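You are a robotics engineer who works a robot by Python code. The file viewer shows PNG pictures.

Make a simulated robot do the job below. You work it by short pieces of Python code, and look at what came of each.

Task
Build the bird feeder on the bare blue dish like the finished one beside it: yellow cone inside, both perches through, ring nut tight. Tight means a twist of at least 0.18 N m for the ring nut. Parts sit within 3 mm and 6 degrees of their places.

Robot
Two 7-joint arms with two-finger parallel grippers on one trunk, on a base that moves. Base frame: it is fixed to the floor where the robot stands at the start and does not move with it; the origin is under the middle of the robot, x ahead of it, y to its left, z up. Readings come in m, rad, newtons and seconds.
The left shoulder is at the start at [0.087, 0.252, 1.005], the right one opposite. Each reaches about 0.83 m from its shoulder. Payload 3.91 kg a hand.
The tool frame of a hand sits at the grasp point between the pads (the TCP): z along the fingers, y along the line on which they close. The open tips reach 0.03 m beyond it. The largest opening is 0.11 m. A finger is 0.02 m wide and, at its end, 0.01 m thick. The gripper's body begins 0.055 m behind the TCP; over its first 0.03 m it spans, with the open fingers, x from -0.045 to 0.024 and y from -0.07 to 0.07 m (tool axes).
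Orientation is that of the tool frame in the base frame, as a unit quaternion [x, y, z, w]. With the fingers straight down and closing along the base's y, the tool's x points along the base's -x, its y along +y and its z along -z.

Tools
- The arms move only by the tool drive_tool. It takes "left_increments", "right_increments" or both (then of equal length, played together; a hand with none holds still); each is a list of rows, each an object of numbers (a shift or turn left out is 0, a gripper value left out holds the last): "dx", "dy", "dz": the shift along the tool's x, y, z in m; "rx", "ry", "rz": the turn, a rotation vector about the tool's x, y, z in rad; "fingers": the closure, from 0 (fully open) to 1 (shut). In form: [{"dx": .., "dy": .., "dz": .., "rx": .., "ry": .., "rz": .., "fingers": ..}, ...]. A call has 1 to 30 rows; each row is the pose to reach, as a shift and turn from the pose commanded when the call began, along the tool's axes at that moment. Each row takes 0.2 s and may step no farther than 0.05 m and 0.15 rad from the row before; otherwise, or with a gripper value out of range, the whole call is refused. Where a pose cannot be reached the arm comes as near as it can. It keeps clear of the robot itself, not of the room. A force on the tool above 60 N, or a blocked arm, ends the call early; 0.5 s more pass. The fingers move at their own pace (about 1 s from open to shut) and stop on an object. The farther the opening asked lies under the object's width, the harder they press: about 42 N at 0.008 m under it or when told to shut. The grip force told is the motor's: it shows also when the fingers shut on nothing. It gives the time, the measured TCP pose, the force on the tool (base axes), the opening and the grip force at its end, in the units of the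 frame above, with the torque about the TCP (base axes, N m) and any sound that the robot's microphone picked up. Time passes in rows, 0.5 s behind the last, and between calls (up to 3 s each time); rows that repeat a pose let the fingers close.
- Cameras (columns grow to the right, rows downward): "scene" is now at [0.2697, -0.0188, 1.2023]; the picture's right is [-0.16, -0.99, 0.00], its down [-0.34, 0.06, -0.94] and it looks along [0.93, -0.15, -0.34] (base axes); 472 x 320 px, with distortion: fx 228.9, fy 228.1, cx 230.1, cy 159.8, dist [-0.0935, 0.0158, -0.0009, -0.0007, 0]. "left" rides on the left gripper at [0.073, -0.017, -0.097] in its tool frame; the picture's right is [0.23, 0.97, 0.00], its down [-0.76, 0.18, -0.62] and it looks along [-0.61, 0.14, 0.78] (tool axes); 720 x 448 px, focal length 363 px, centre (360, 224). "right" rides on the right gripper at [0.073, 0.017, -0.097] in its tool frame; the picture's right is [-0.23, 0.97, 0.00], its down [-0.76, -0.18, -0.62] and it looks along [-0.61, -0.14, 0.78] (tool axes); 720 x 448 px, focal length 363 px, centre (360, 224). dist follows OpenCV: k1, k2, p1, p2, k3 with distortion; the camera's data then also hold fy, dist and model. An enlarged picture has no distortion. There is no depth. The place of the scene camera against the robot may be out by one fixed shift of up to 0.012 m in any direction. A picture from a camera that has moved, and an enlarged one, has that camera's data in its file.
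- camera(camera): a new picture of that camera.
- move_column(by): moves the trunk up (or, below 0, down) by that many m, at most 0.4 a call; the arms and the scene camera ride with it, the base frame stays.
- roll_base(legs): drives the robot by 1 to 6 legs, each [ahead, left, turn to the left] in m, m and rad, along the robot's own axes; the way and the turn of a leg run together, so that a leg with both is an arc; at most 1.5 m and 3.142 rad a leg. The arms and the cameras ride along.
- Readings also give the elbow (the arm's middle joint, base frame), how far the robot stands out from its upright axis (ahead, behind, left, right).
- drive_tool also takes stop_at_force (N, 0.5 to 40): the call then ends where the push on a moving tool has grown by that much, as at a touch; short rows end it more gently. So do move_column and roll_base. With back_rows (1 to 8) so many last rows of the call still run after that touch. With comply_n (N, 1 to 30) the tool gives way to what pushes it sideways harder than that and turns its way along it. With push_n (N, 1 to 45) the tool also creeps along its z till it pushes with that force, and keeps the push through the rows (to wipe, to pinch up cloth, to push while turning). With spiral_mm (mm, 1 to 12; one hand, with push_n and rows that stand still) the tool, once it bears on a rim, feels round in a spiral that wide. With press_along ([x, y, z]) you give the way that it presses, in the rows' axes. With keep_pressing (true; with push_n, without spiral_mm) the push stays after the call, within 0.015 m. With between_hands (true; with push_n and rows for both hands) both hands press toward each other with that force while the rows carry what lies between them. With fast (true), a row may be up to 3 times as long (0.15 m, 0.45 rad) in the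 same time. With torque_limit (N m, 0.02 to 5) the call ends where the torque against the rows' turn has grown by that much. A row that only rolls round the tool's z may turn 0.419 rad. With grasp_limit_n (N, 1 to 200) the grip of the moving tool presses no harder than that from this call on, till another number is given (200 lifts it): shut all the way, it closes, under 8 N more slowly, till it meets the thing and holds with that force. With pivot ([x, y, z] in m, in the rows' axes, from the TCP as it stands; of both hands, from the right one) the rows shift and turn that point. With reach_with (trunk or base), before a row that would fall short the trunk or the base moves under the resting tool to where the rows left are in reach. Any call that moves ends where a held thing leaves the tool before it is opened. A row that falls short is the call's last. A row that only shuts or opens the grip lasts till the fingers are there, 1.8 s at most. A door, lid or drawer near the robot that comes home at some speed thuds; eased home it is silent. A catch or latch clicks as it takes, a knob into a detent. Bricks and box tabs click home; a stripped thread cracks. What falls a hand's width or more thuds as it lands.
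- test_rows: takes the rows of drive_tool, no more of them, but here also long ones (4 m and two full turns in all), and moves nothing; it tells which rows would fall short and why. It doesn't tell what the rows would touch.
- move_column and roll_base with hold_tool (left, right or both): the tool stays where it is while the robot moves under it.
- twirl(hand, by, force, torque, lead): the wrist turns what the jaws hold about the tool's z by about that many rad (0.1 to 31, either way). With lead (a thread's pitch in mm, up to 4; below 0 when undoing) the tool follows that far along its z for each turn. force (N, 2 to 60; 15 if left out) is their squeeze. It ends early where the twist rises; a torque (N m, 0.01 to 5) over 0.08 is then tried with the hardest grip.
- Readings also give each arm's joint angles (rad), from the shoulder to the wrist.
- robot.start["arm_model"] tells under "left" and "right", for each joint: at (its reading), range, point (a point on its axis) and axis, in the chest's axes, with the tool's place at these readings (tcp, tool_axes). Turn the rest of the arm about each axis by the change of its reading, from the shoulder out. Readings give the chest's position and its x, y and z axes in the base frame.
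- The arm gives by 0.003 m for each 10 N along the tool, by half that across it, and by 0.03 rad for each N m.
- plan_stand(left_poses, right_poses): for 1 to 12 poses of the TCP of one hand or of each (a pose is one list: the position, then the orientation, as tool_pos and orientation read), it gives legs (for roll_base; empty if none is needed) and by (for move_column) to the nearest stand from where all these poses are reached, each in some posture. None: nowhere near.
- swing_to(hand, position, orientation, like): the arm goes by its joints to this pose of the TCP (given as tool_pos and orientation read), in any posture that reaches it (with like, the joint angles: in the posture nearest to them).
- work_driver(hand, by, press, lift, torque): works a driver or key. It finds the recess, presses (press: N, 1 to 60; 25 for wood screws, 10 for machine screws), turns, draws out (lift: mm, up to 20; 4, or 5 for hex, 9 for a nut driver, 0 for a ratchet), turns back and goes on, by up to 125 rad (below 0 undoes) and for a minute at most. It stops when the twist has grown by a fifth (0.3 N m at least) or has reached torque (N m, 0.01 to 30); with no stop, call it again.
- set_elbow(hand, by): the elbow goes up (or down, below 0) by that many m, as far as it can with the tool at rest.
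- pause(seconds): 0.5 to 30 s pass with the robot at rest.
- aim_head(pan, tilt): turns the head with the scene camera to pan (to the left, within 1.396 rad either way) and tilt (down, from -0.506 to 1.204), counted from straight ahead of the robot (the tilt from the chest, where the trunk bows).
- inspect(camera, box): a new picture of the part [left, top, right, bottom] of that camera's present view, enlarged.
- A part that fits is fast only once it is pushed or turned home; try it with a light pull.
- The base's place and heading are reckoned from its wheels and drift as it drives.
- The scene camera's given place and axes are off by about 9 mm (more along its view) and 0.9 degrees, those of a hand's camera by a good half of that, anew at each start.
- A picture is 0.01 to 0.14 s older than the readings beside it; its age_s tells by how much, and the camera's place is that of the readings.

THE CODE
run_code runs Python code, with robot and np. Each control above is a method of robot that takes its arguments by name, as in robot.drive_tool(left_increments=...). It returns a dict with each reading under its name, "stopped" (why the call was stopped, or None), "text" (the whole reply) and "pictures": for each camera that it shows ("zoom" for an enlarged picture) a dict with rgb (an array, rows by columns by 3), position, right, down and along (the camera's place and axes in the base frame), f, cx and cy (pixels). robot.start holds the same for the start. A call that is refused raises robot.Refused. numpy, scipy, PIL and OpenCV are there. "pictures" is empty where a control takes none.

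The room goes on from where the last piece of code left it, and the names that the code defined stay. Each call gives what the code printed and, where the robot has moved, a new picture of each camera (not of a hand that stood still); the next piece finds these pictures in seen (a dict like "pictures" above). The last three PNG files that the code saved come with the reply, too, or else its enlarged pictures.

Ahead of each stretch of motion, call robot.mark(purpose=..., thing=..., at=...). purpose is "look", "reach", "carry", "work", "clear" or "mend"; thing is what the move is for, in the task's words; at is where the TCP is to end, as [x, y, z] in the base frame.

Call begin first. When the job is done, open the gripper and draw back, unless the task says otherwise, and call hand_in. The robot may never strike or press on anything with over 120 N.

Request:
begin()

```text
The code runs in /workdir/runs/start0.
time_s: 0.0
left_tool_pos: [0.365, 0.0147, 1.1443]
left_orientation: [0.0, 1.0, 0.0, 0.001]
left_wrist_force: [0.2, 0.9, 0.4]
left_wrist_torque: [-0.01, 0.0, -0.03]
left_opening: 0.11
left_grip_force: 0.1
left_joint angles: [2.738, 0.185, -1.155, 1.583, -0.962, 2.011, -1.485]
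left_elbow: [0.3658, 0.2863, 1.1868]
right_tool_pos: [0.3996, -0.323, 1.117]
right_orientation: [-0.001, 1.0, 0.0, 0.0]
right_wrist_force: [0.9, -0.8, 0.0]
right_wrist_torque: [0.04, 0.03, 0.01]
right_opening: 0.1097
right_grip_force: 0.1
right_joint angles: [0.473, 2.314, 0.654, 1.824, 2.402, -1.721, 0.63]
right_elbow: [0.1464, -0.4843, 1.2393]
trunk travel left (down, up): [-0.264, 0.25]
robot x, y, heading: [0.0014, 0.0007, 0.003]
stands out: [0.451, 0.32, 0.356, 0.566]
chest position: [0.071, 0.0001, 1.0157]
chest axes: [[0.8146, 0.0, -0.5801], [0.0, 1.0, 0.0], [0.5801, 0.0, 0.8146]]
head pan, tilt: [-0.162, 0.351]
at 0 s; pictures: scene, right, left
```

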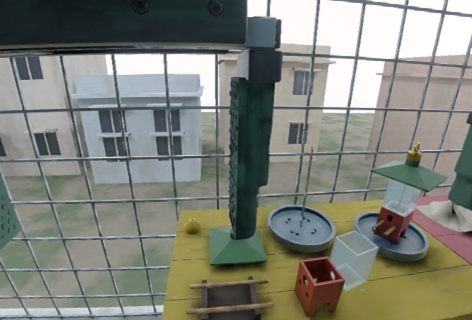

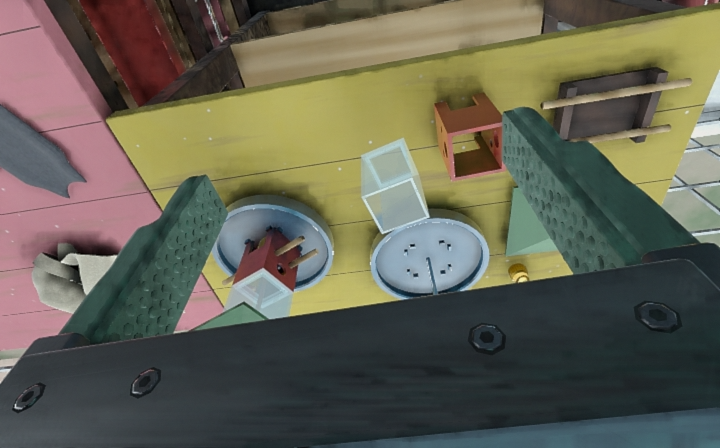

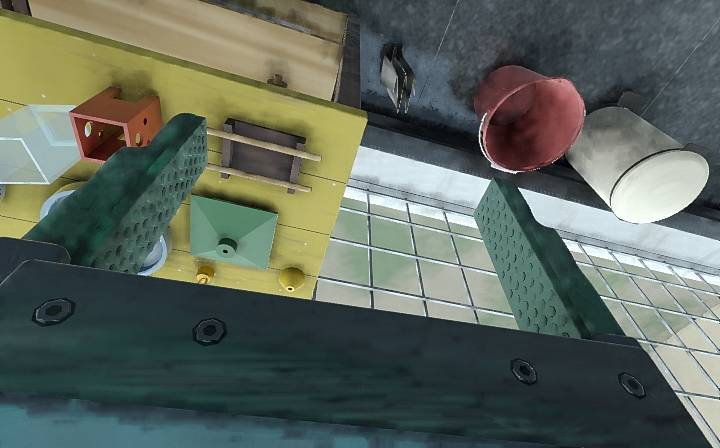

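```python
import numpy as np, cv2
from PIL import Image
print(robot.start.keys())
for k,v in robot.start['pictures'].items():
    print(k,{a:(b if a!='rgb' else b.shape) for a,b in v.items()})
print(robot.start['arm_model'])
r=robot.inspect(camera='scene',box=[340,130,460,270])
print(r['text'])
r=robot.inspect(camera='scene',box=[260,140,390,320])
r=robot.inspect(camera='scene',box=[160,200,290,320])
```

```text
dict_keys(['stopped', 'text', 'time_s', 'left_tool_pos', 'left_orientation', 'left_wrist_force', 'left_wrist_torque', 'left_opening', 'left_grip_force', 'left_joint angles', 'left_elbow', 'right_tool_pos', 'right_orientation', 'right_wrist_force', 'right_wrist_torque', 'right_opening', 'right_grip_force', 'right_joint angles', 'right_elbow', 'trunk travel left (down, up)', 'robot x, y, heading', 'stands out', 'chest position', 'chest axes', 'head pan, tilt', 'pictures', 'arm_model'])
scene {'position': array([ 0.2697, -0.0188,  1.2023]), 'right': array([-0.1619, -0.9868,  0.    ]), 'down': array([-0.3384,  0.0555, -0.9394]), 'along': array([ 0.927 , -0.1521, -0.3429]), 'f': 228.9, 'cx': 230.1, 'cy': 159.8, 'fy': 228.1, 'dist': array([-0.0935,  0.0158, -0.0009, -0.0007,  0.    ]), 'model': 'radial', 'age_s': 0.087, 'rgb': (320, 472, 3)}
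right {'position': array([ 0.3277, -0.3072,  1.2129]), 'right': array([ 2.277e-01,  9.737e-01, -6.000e-04]), 'down': array([ 0.7614, -0.1777,  0.6234]), 'along': array([ 0.607 , -0.1425, -0.7819]), 'f': 363.2, 'cx': 360.0, 'cy': 224.0, 'age_s': 0.085, 'rgb': (448, 720, 3)}
left {'position': array([ 0.2923, -0.0018,  1.2429]), 'right': array([-2.264e-01,  9.740e-01, -4.000e-04]), 'down': array([0.7614, 0.1772, 0.6236]), 'along': array([ 0.6075,  0.1409, -0.7818]), 'f': 363.2, 'cx': 360.0, 'cy': 224.0, 'age_s': 0.104, 'rgb': (448, 720, 3)}
{'left': {'at': [2.73842, 0.18535, -1.15558, 1.58354, -0.9622, 2.00992, -1.48528], 'range': [[-1.15192, 2.96706], [-0.40143, 2.56563], [-2.56563, 2.56563], [0.03491, 2.51327], [-2.86234, 2.86234], [-2.00713, 2.00713], [-3.00197, 3.00197]], 'point': [[0.02, 0.182, 0.0], [0.02, 0.252, 0.0], [0.0585, 0.2704, 0.0903], [0.1392, 0.2863, 0.3103], [0.1202, 0.2029, 0.3672], [0.0555, 0.0145, 0.4302], [0.0874, 0.0145, 0.3854]], 'axis': [[0.0, -1.0, 0.0], [-0.9198, 0.0, 0.3924], [-0.3857, -0.1842, -0.9041], [0.8708, -0.3965, -0.2907], [0.3098, 0.9016, -0.3018], [0.811, -0.085, 0.5788], [-0.5809, 0.0006, 0.814]], 'slides': [False, False, False, False, False, False, False], 'tcp': [0.1658, 0.0144, 0.2755], 'tool_axes': [[-0.814, -0.0005, -0.5809], [-0.0001, 1.0, -0.0007], [0.5809, -0.0006, -0.814]]}, 'right': {'at': [0.47333, 2.315, 0.6538, 1.82317, 2.4021, -1.72072, 0.62989], 'range': [[-1.15192, 2.96706], [-0.40143, 2.56563], [-2.56563, 2.56563], [0.03491, 2.51327], [-2.86234, 2.86234], [-2.00713, 2.00713], [-3.00197, 3.00197]], 'point': [[0.02, -0.182, 0.0], [0.02, -0.252, 0.0], [-0.0108, -0.3255, 0.0602], [-0.0677, -0.4845, 0.2234], [-0.0175, -0.4455, 0.3042], [0.1002, -0.3238, 0.4265], [0.1322, -0.3238, 0.3818]], 'axis': [[0.0, -1.0, 0.0], [-0.89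, 0.0, -0.4559], [-0.3088, -0.7357, 0.6028], [-0.8076, 0.5377, 0.2424], [0.5637, 0.5826, 0.5856], [0.4797, -0.808, 0.3421], [0.5807, 0.0001, -0.8141]], 'slides': [False, False, False, False, False, False, False], 'tcp': [0.2106, -0.3238, 0.2718], 'tool_axes': [[-0.8141, -0.0002, -0.5807], [-0.0002, 1.0, -0.0001], [0.5807, 0.0001, -0.8141]]}}
2.03 times; it has an f, cx and cy of its own
at 0 s; pictures: 002_zoom.png, 003_zoom.png, 004_zoom.png
```

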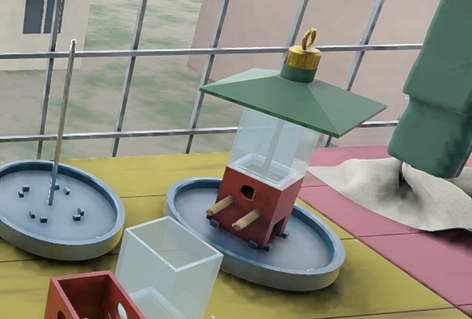

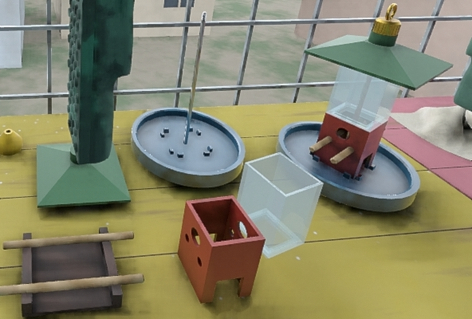

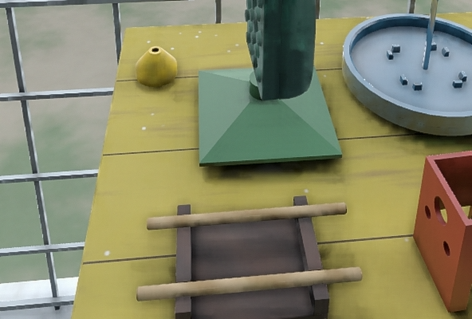

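```python
def save(name,pic,s=2):
    a=pic['rgb'] if isinstance(pic,dict) else pic
    Image.fromarray(a).resize((int(a.shape[1]*s),int(a.shape[0]*s)),Image.LANCZOS).save(name)
Z={}
def zoom(cam,box,name,s=2):
    r=robot.inspect(camera=cam,box=box); p=r['pictures']['zoom']; Z[name]=p; save(name+'.png',p,s); print(name,r['text'],{a:b for a,b in p.items() if a!='rgb'}); return p
zoom('scene',[355,195,435,250],'m_low')
zoom('scene',[370,140,450,195],'m_top')
zoom('scene',[262,195,342,255],'dish0')
```

```text
m_low 4.91 times; it has an f, cx and cy of its own {'position': array([ 0.2697, -0.0188,  1.2023]), 'right': array([-0.1619, -0.9868,  0.    ]), 'down': array([-0.3384,  0.0555, -0.9394]), 'along': array([ 0.927 , -0.1521, -0.3429]), 'f': 1122.9, 'cx': -633.2, 'cy': -174.6, 'age_s': 0.087}
m_top 4.91 times; it has an f, cx and cy of its own {'position': array([ 0.2697, -0.0188,  1.2023]), 'right': array([-0.1619, -0.9868,  0.    ]), 'down': array([-0.3384,  0.0555, -0.9394]), 'along': array([ 0.927 , -0.1521, -0.3429]), 'f': 1124.0, 'cx': -713.2, 'cy': 116.4, 'age_s': 0.087}
dish0 4.97 times; it has an f, cx and cy of its own {'position': array([ 0.2697, -0.0188,  1.2023]), 'right': array([-0.1619, -0.9868,  0.    ]), 'down': array([-0.3384,  0.0555, -0.9394]), 'along': array([ 0.927 , -0.1521, -0.3429]), 'f': 1138.1, 'cx': -134.0, 'cy': -176.5, 'age_s': 0.087}
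at 0 s; pictures: m_low.png, m_top.png, dish0.png
```

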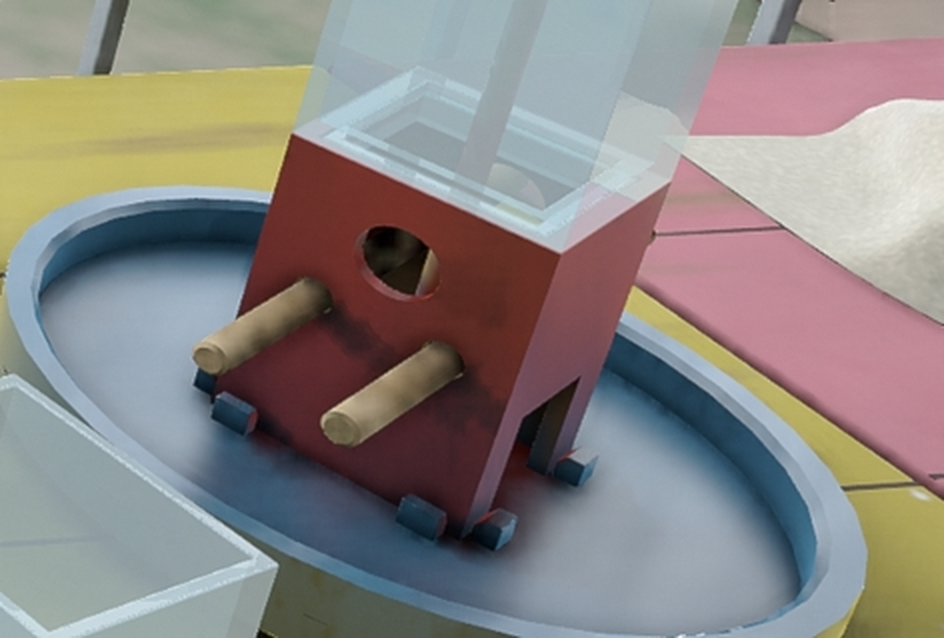

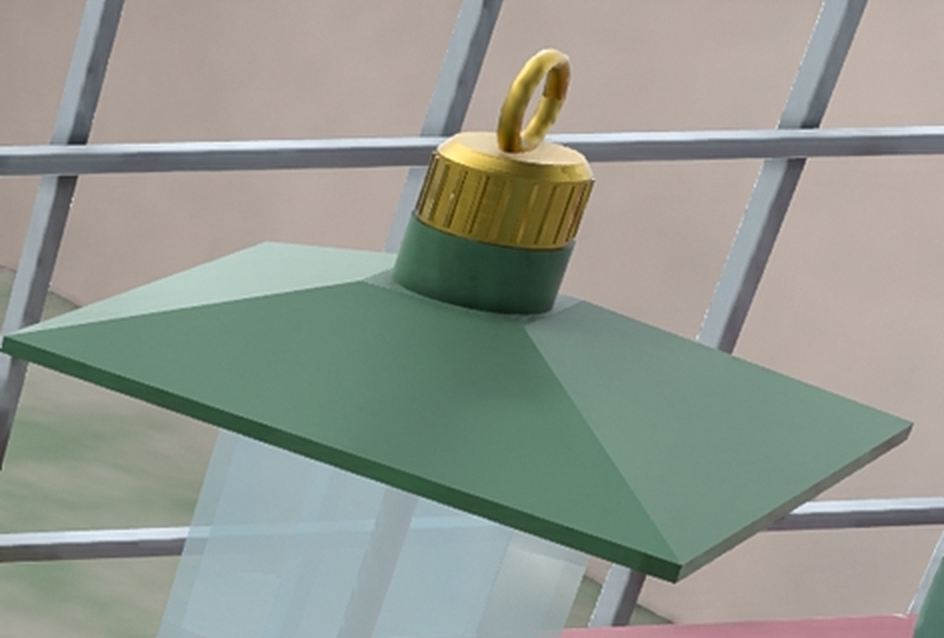

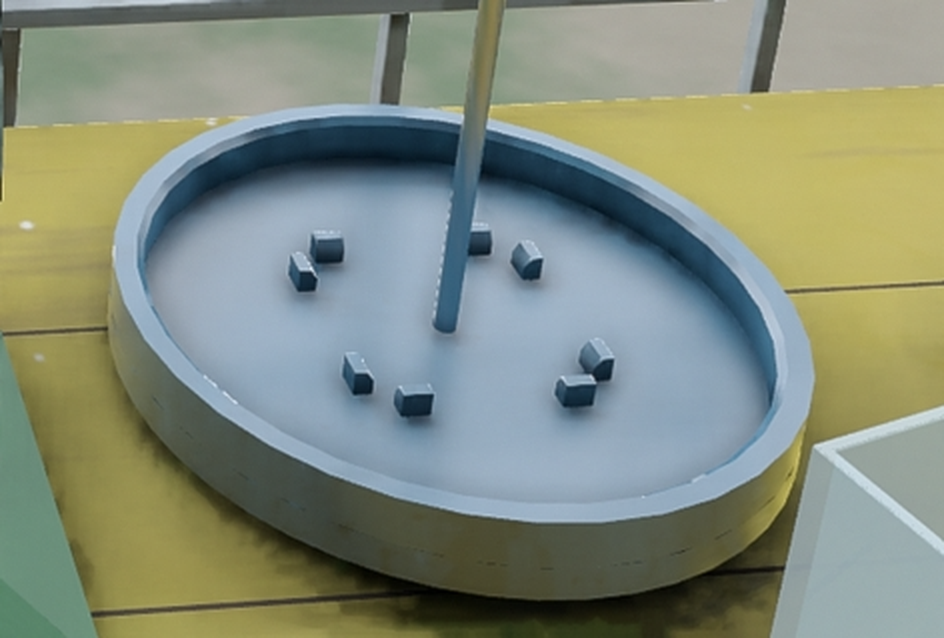

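```python
zoom('scene',[280,252,360,318],'red0')
zoom('scene',[320,228,400,292],'tube0')
zoom('scene',[180,270,280,320],'perch0')
```

```text
red0 4.12 times; it has an f, cx and cy of its own {'position': array([ 0.2697, -0.0188,  1.2023]), 'right': array([-0.1619, -0.9868,  0.    ]), 'down': array([-0.3384,  0.0555, -0.9394]), 'along': array([ 0.927 , -0.1521, -0.3429]), 'f': 942.2, 'cx': -158.9, 'cy': -389.5, 'age_s': 0.087}
tube0 4.26 times; it has an f, cx and cy of its own {'position': array([ 0.2697, -0.0188,  1.2023]), 'right': array([-0.1619, -0.9868,  0.    ]), 'down': array([-0.3384,  0.0555, -0.9394]), 'along': array([ 0.927 , -0.1521, -0.3429]), 'f': 975.5, 'cx': -356.0, 'cy': -299.2, 'age_s': 0.087}
perch0 4.47 times; it has an f, cx and cy of its own {'position': array([ 0.2697, -0.0188,  1.2023]), 'right': array([-0.1619, -0.9868,  0.    ]), 'down': array([-0.3384,  0.0555, -0.9394]), 'along': array([ 0.927 , -0.1521, -0.3429]), 'f': 1024.2, 'cx': 235.7, 'cy': -473.9, 'age_s': 0.087}
at 0 s; pictures: red0.png, tube0.png, perch0.png
```

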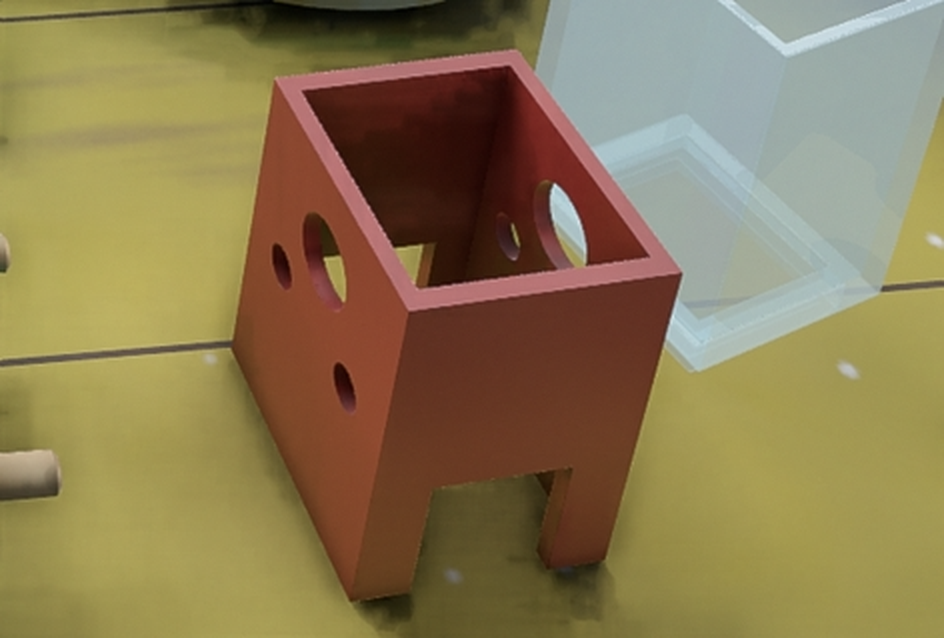

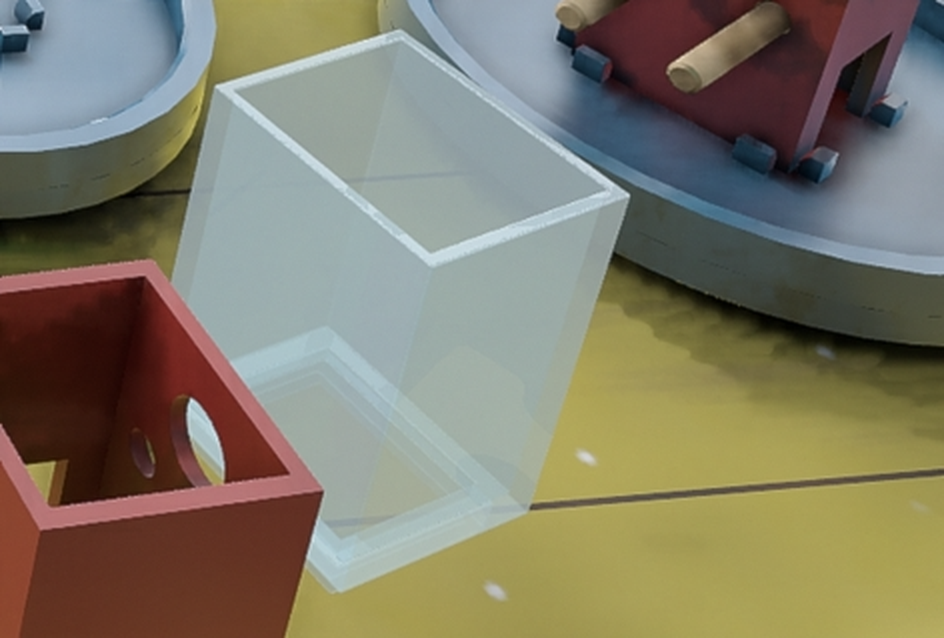

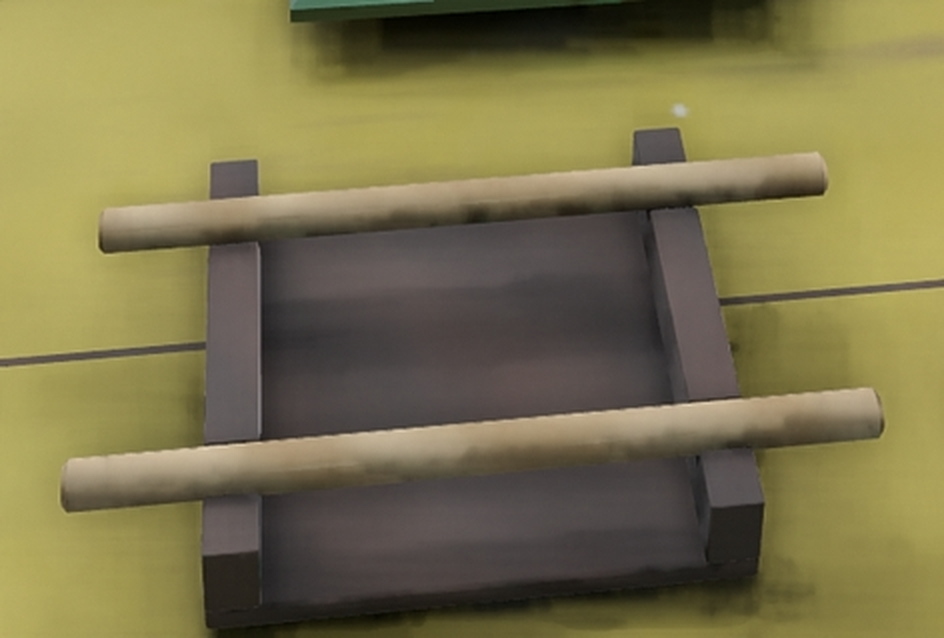

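```python
zoom('right',[400,85,540,190],'r_red',1.5)
zoom('right',[360,200,500,305],'r_dish',1.5)
zoom('right',[200,200,360,330],'r_model',1.5)
```

```text
r_red 4.27 times; it has an f, cx and cy of its own {'position': array([ 0.3277, -0.3072,  1.2129]), 'right': array([ 2.277e-01,  9.737e-01, -6.000e-04]), 'down': array([ 0.7614, -0.1777,  0.6234]), 'along': array([ 0.607 , -0.1425, -0.7819]), 'f': 1549.5, 'cx': -109.3, 'cy': 593.1, 'age_s': 0.085}
r_dish 4.27 times; it has an f, cx and cy of its own {'position': array([ 0.3277, -0.3072,  1.2129]), 'right': array([ 2.277e-01,  9.737e-01, -6.000e-04]), 'down': array([ 0.7614, -0.1777,  0.6234]), 'along': array([ 0.607 , -0.1425, -0.7819]), 'f': 1549.5, 'cx': 61.3, 'cy': 102.4, 'age_s': 0.085}
r_model 3.45 times; it has an f, cx and cy of its own {'position': array([ 0.3277, -0.3072,  1.2129]), 'right': array([ 2.277e-01,  9.737e-01, -6.000e-04]), 'down': array([ 0.7614, -0.1777,  0.6234]), 'along': array([ 0.607 , -0.1425, -0.7819]), 'f': 1251.5, 'cx': 635.7, 'cy': 82.7, 'age_s': 0.085}
at 0 s; pictures: r_red.png, r_dish.png, r_model.png
```

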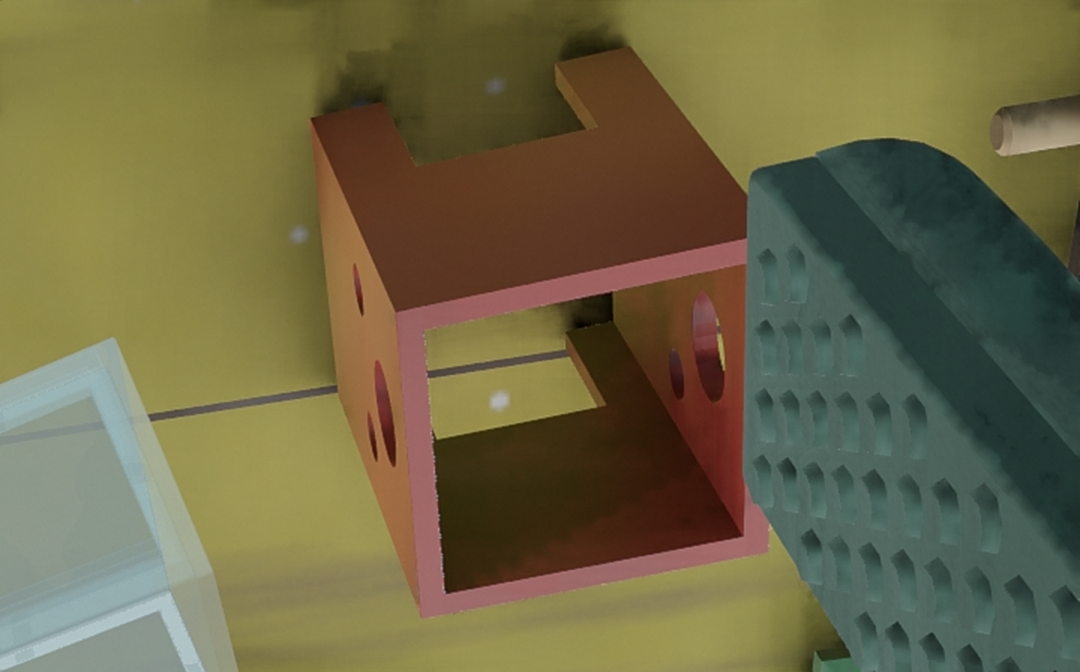

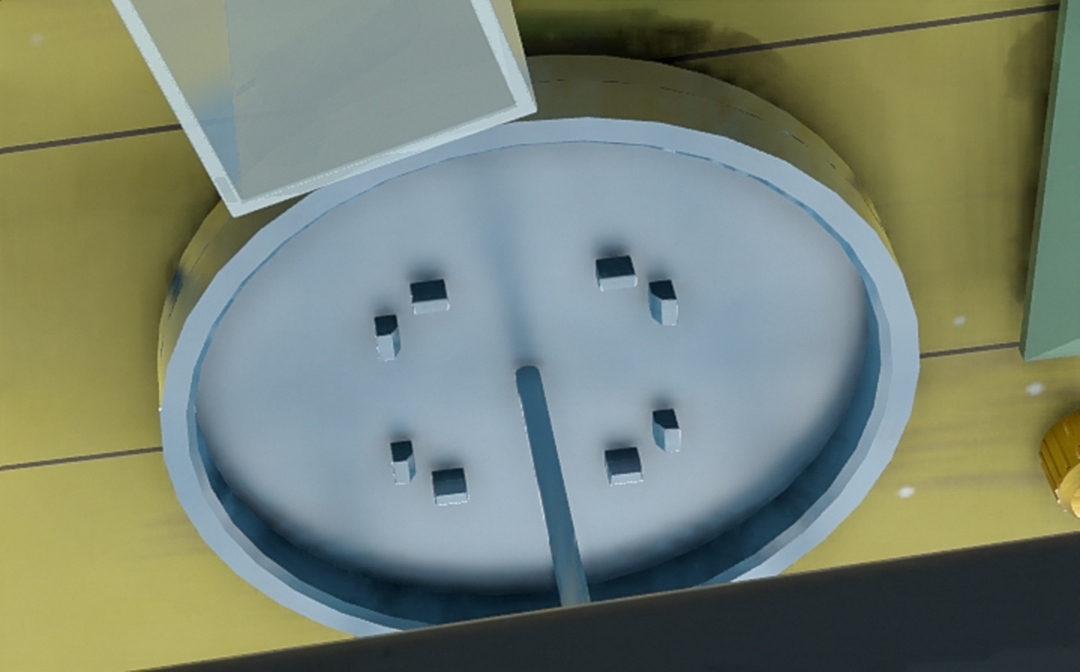

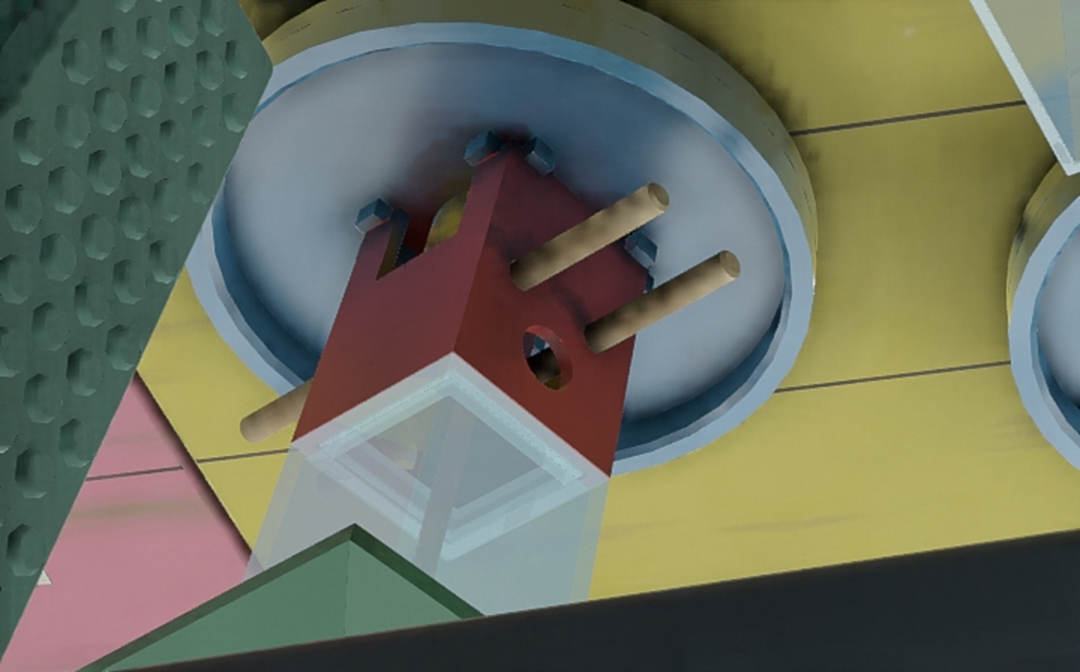

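```python
zoom('left',[170,185,320,300],'l_roof',1.5)
zoom('left',[190,105,330,205],'l_perch',1.5)
zoom('left',[0,75,170,195],'l_red',1.5)
```

```text
l_roof 3.90 times; it has an f, cx and cy of its own {'position': array([ 0.2923, -0.0018,  1.2429]), 'right': array([-2.264e-01,  9.740e-01, -4.000e-04]), 'down': array([0.7614, 0.1772, 0.6236]), 'along': array([ 0.6075,  0.1409, -0.7818]), 'f': 1414.7, 'cx': 808.0, 'cy': 151.9, 'age_s': 0.104}
l_perch 4.48 times; it has an f, cx and cy of its own {'position': array([ 0.2923, -0.0018,  1.2429]), 'right': array([-2.264e-01,  9.740e-01, -4.000e-04]), 'down': array([0.7614, 0.1772, 0.6236]), 'along': array([ 0.6075,  0.1409, -0.7818]), 'f': 1626.9, 'cx': 808.0, 'cy': 533.1, 'age_s': 0.104}
l_red 3.73 times; it has an f, cx and cy of its own {'position': array([ 0.2923, -0.0018,  1.2429]), 'right': array([-2.264e-01,  9.740e-01, -4.000e-04]), 'down': array([0.7614, 0.1772, 0.6236]), 'along': array([ 0.6075,  0.1409, -0.7818]), 'f': 1355.8, 'cx': 1344.0, 'cy': 556.3, 'age_s': 0.104}
at 0 s; pictures: l_roof.png, l_perch.png, l_red.png
```

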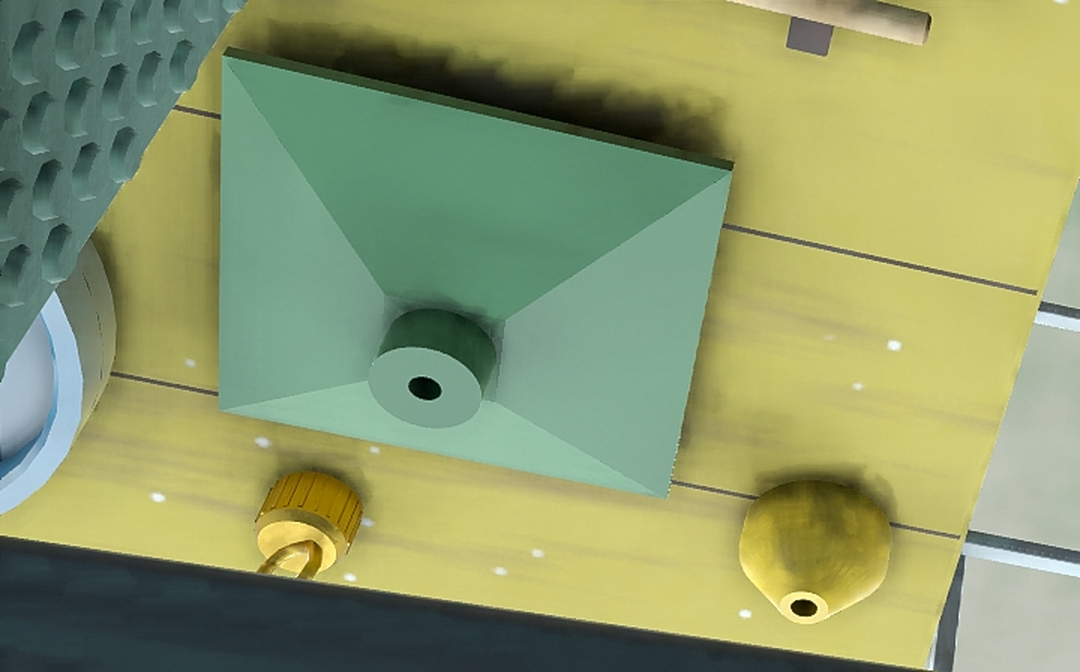

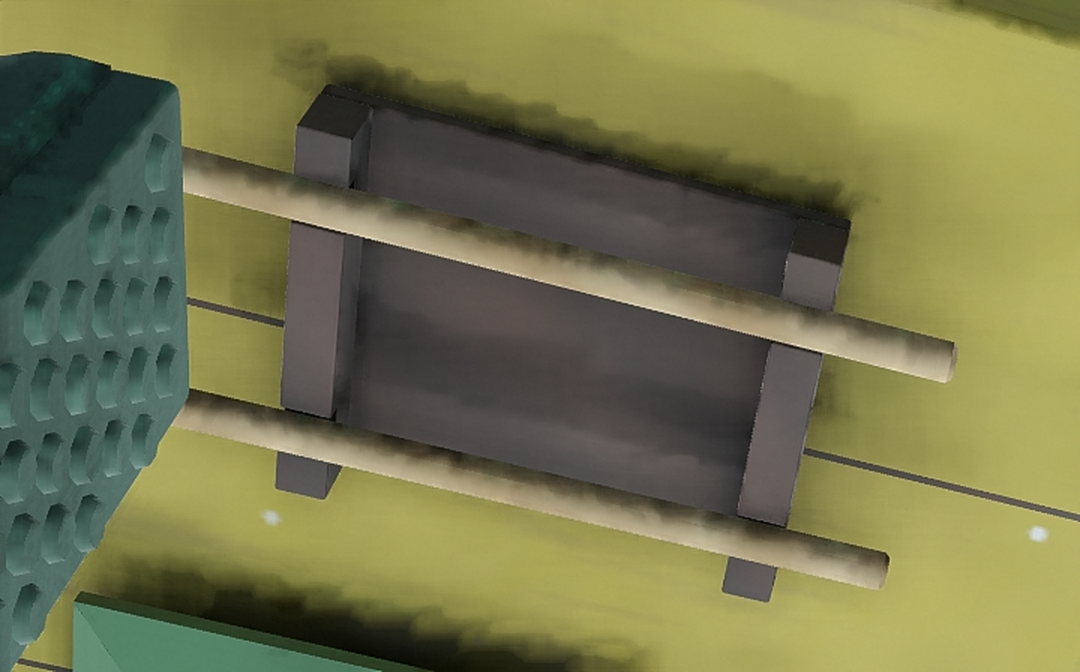

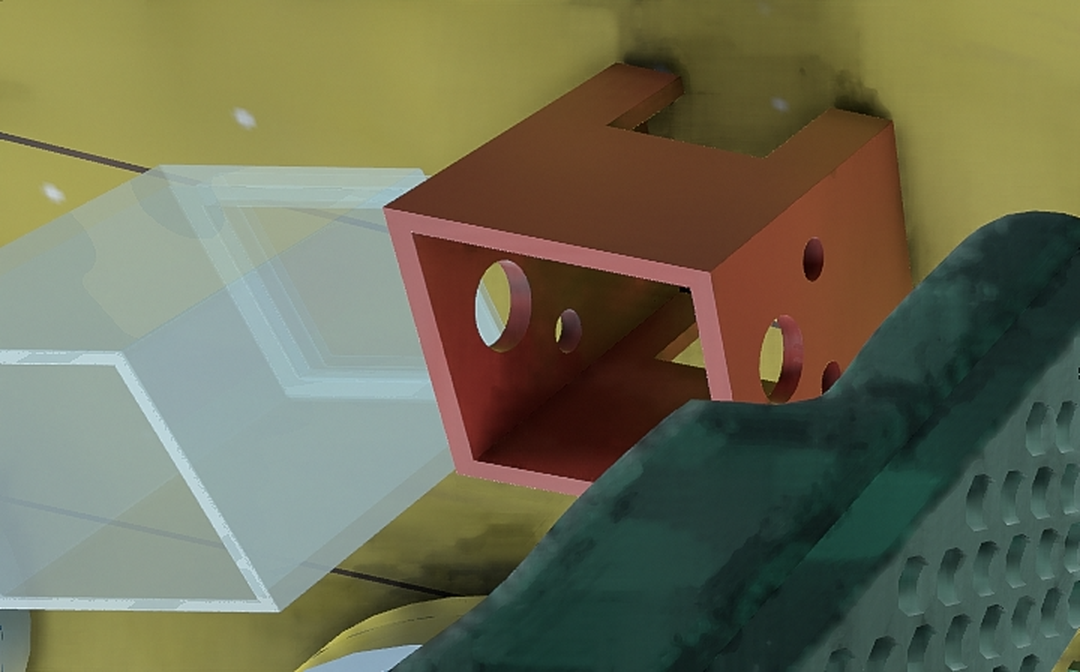

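```python
zoom('scene',[175,208,275,275],'roof0')
zoom('scene',[275,140,345,200],'rod0')
zoom('right',[490,55,720,200],'r_perch',1.5)
```

```text
roof0 4.51 times; it has an f, cx and cy of its own {'position': array([ 0.2697, -0.0188,  1.2023]), 'right': array([-0.1619, -0.9868,  0.    ]), 'down': array([-0.3384,  0.0555, -0.9394]), 'along': array([ 0.927 , -0.1521, -0.3429]), 'f': 1033.0, 'cx': 259.6, 'cy': -219.5, 'age_s': 0.087}
rod0 5.15 times; it has an f, cx and cy of its own {'position': array([ 0.2697, -0.0188,  1.2023]), 'right': array([-0.1619, -0.9868,  0.    ]), 'down': array([-0.3384,  0.0555, -0.9394]), 'along': array([ 0.927 , -0.1521, -0.3429]), 'f': 1179.9, 'cx': -185.2, 'cy': 104.7, 'age_s': 0.087}
r_perch 3.09 times; it has an f, cx and cy of its own {'position': array([ 0.3277, -0.3072,  1.2129]), 'right': array([ 2.277e-01,  9.737e-01, -6.000e-04]), 'down': array([ 0.7614, -0.1777,  0.6234]), 'along': array([ 0.607 , -0.1425, -0.7819]), 'f': 1122.0, 'cx': -392.3, 'cy': 522.2, 'age_s': 0.085}
at 0 s; pictures: roof0.png, rod0.png, r_perch.png
```

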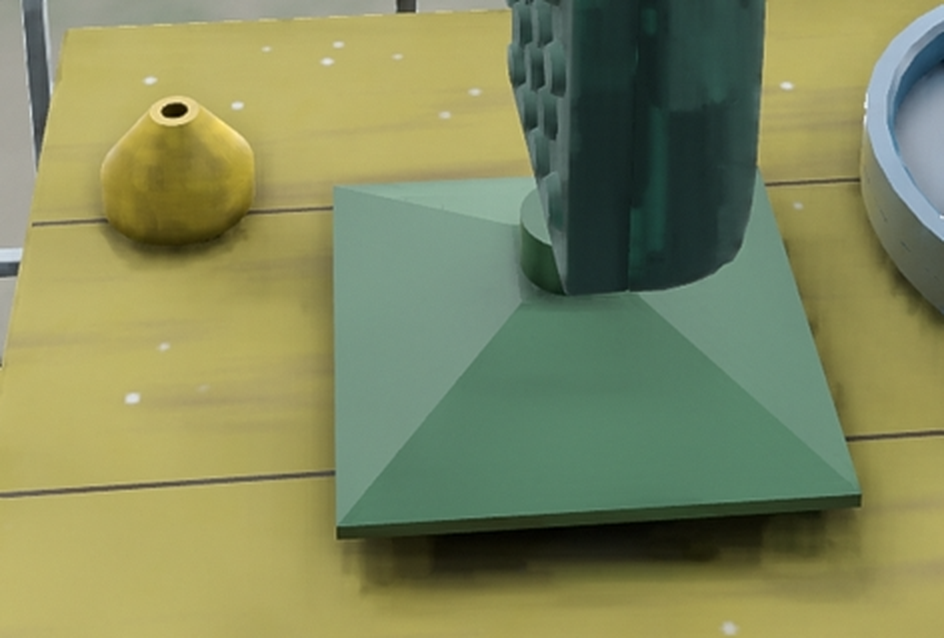

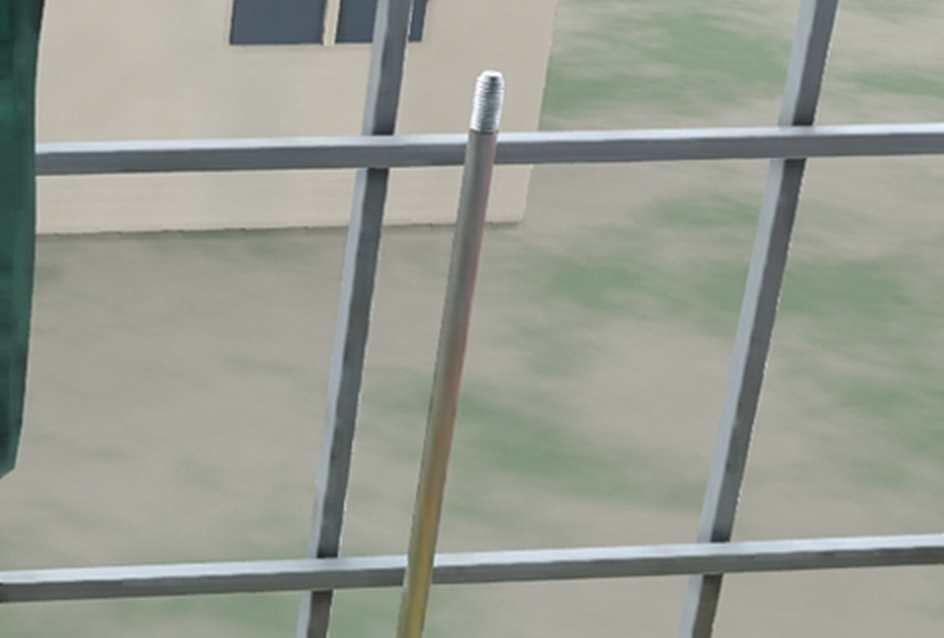

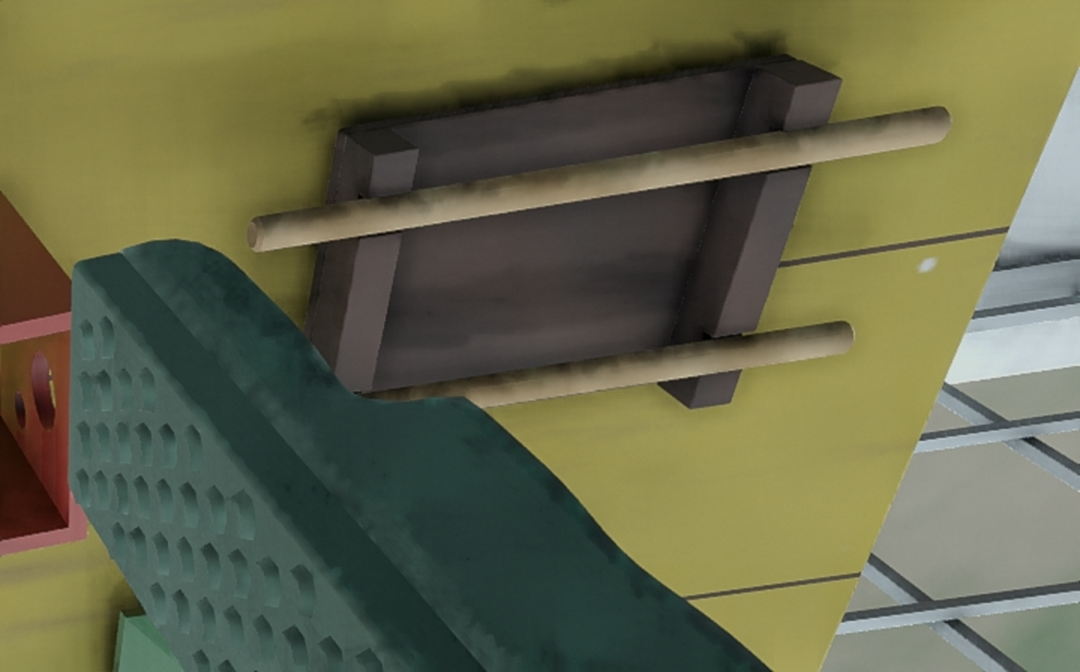

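```python
zoom('right',[340,130,460,240],'r_tube',1.5)
zoom('right',[480,215,590,295],'r_nut',1.5)
zoom('scene',[170,205,215,245],'cone0')
```

```text
r_tube 4.07 times; it has an f, cx and cy of its own {'position': array([ 0.3277, -0.3072,  1.2129]), 'right': array([ 2.277e-01,  9.737e-01, -6.000e-04]), 'down': array([ 0.7614, -0.1777,  0.6234]), 'along': array([ 0.607 , -0.1425, -0.7819]), 'f': 1479.0, 'cx': 197.1, 'cy': 382.8, 'age_s': 0.085}
r_nut 5.60 times; it has an f, cx and cy of its own {'position': array([ 0.3277, -0.3072,  1.2129]), 'right': array([ 2.277e-01,  9.737e-01, -6.000e-04]), 'down': array([ 0.7614, -0.1777,  0.6234]), 'along': array([ 0.607 , -0.1425, -0.7819]), 'f': 2033.7, 'cx': -620.0, 'cy': 50.4, 'age_s': 0.085}
cone0 7.64 times; it has an f, cx and cy of its own {'position': array([ 0.2697, -0.0188,  1.2023]), 'right': array([-0.1619, -0.9868,  0.    ]), 'down': array([-0.3384,  0.0555, -0.9394]), 'along': array([ 0.927 , -0.1521, -0.3429]), 'f': 1749.7, 'cx': 528.0, 'cy': -348.7, 'age_s': 0.087}
at 0 s; pictures: r_tube.png, r_nut.png, cone0.png
```

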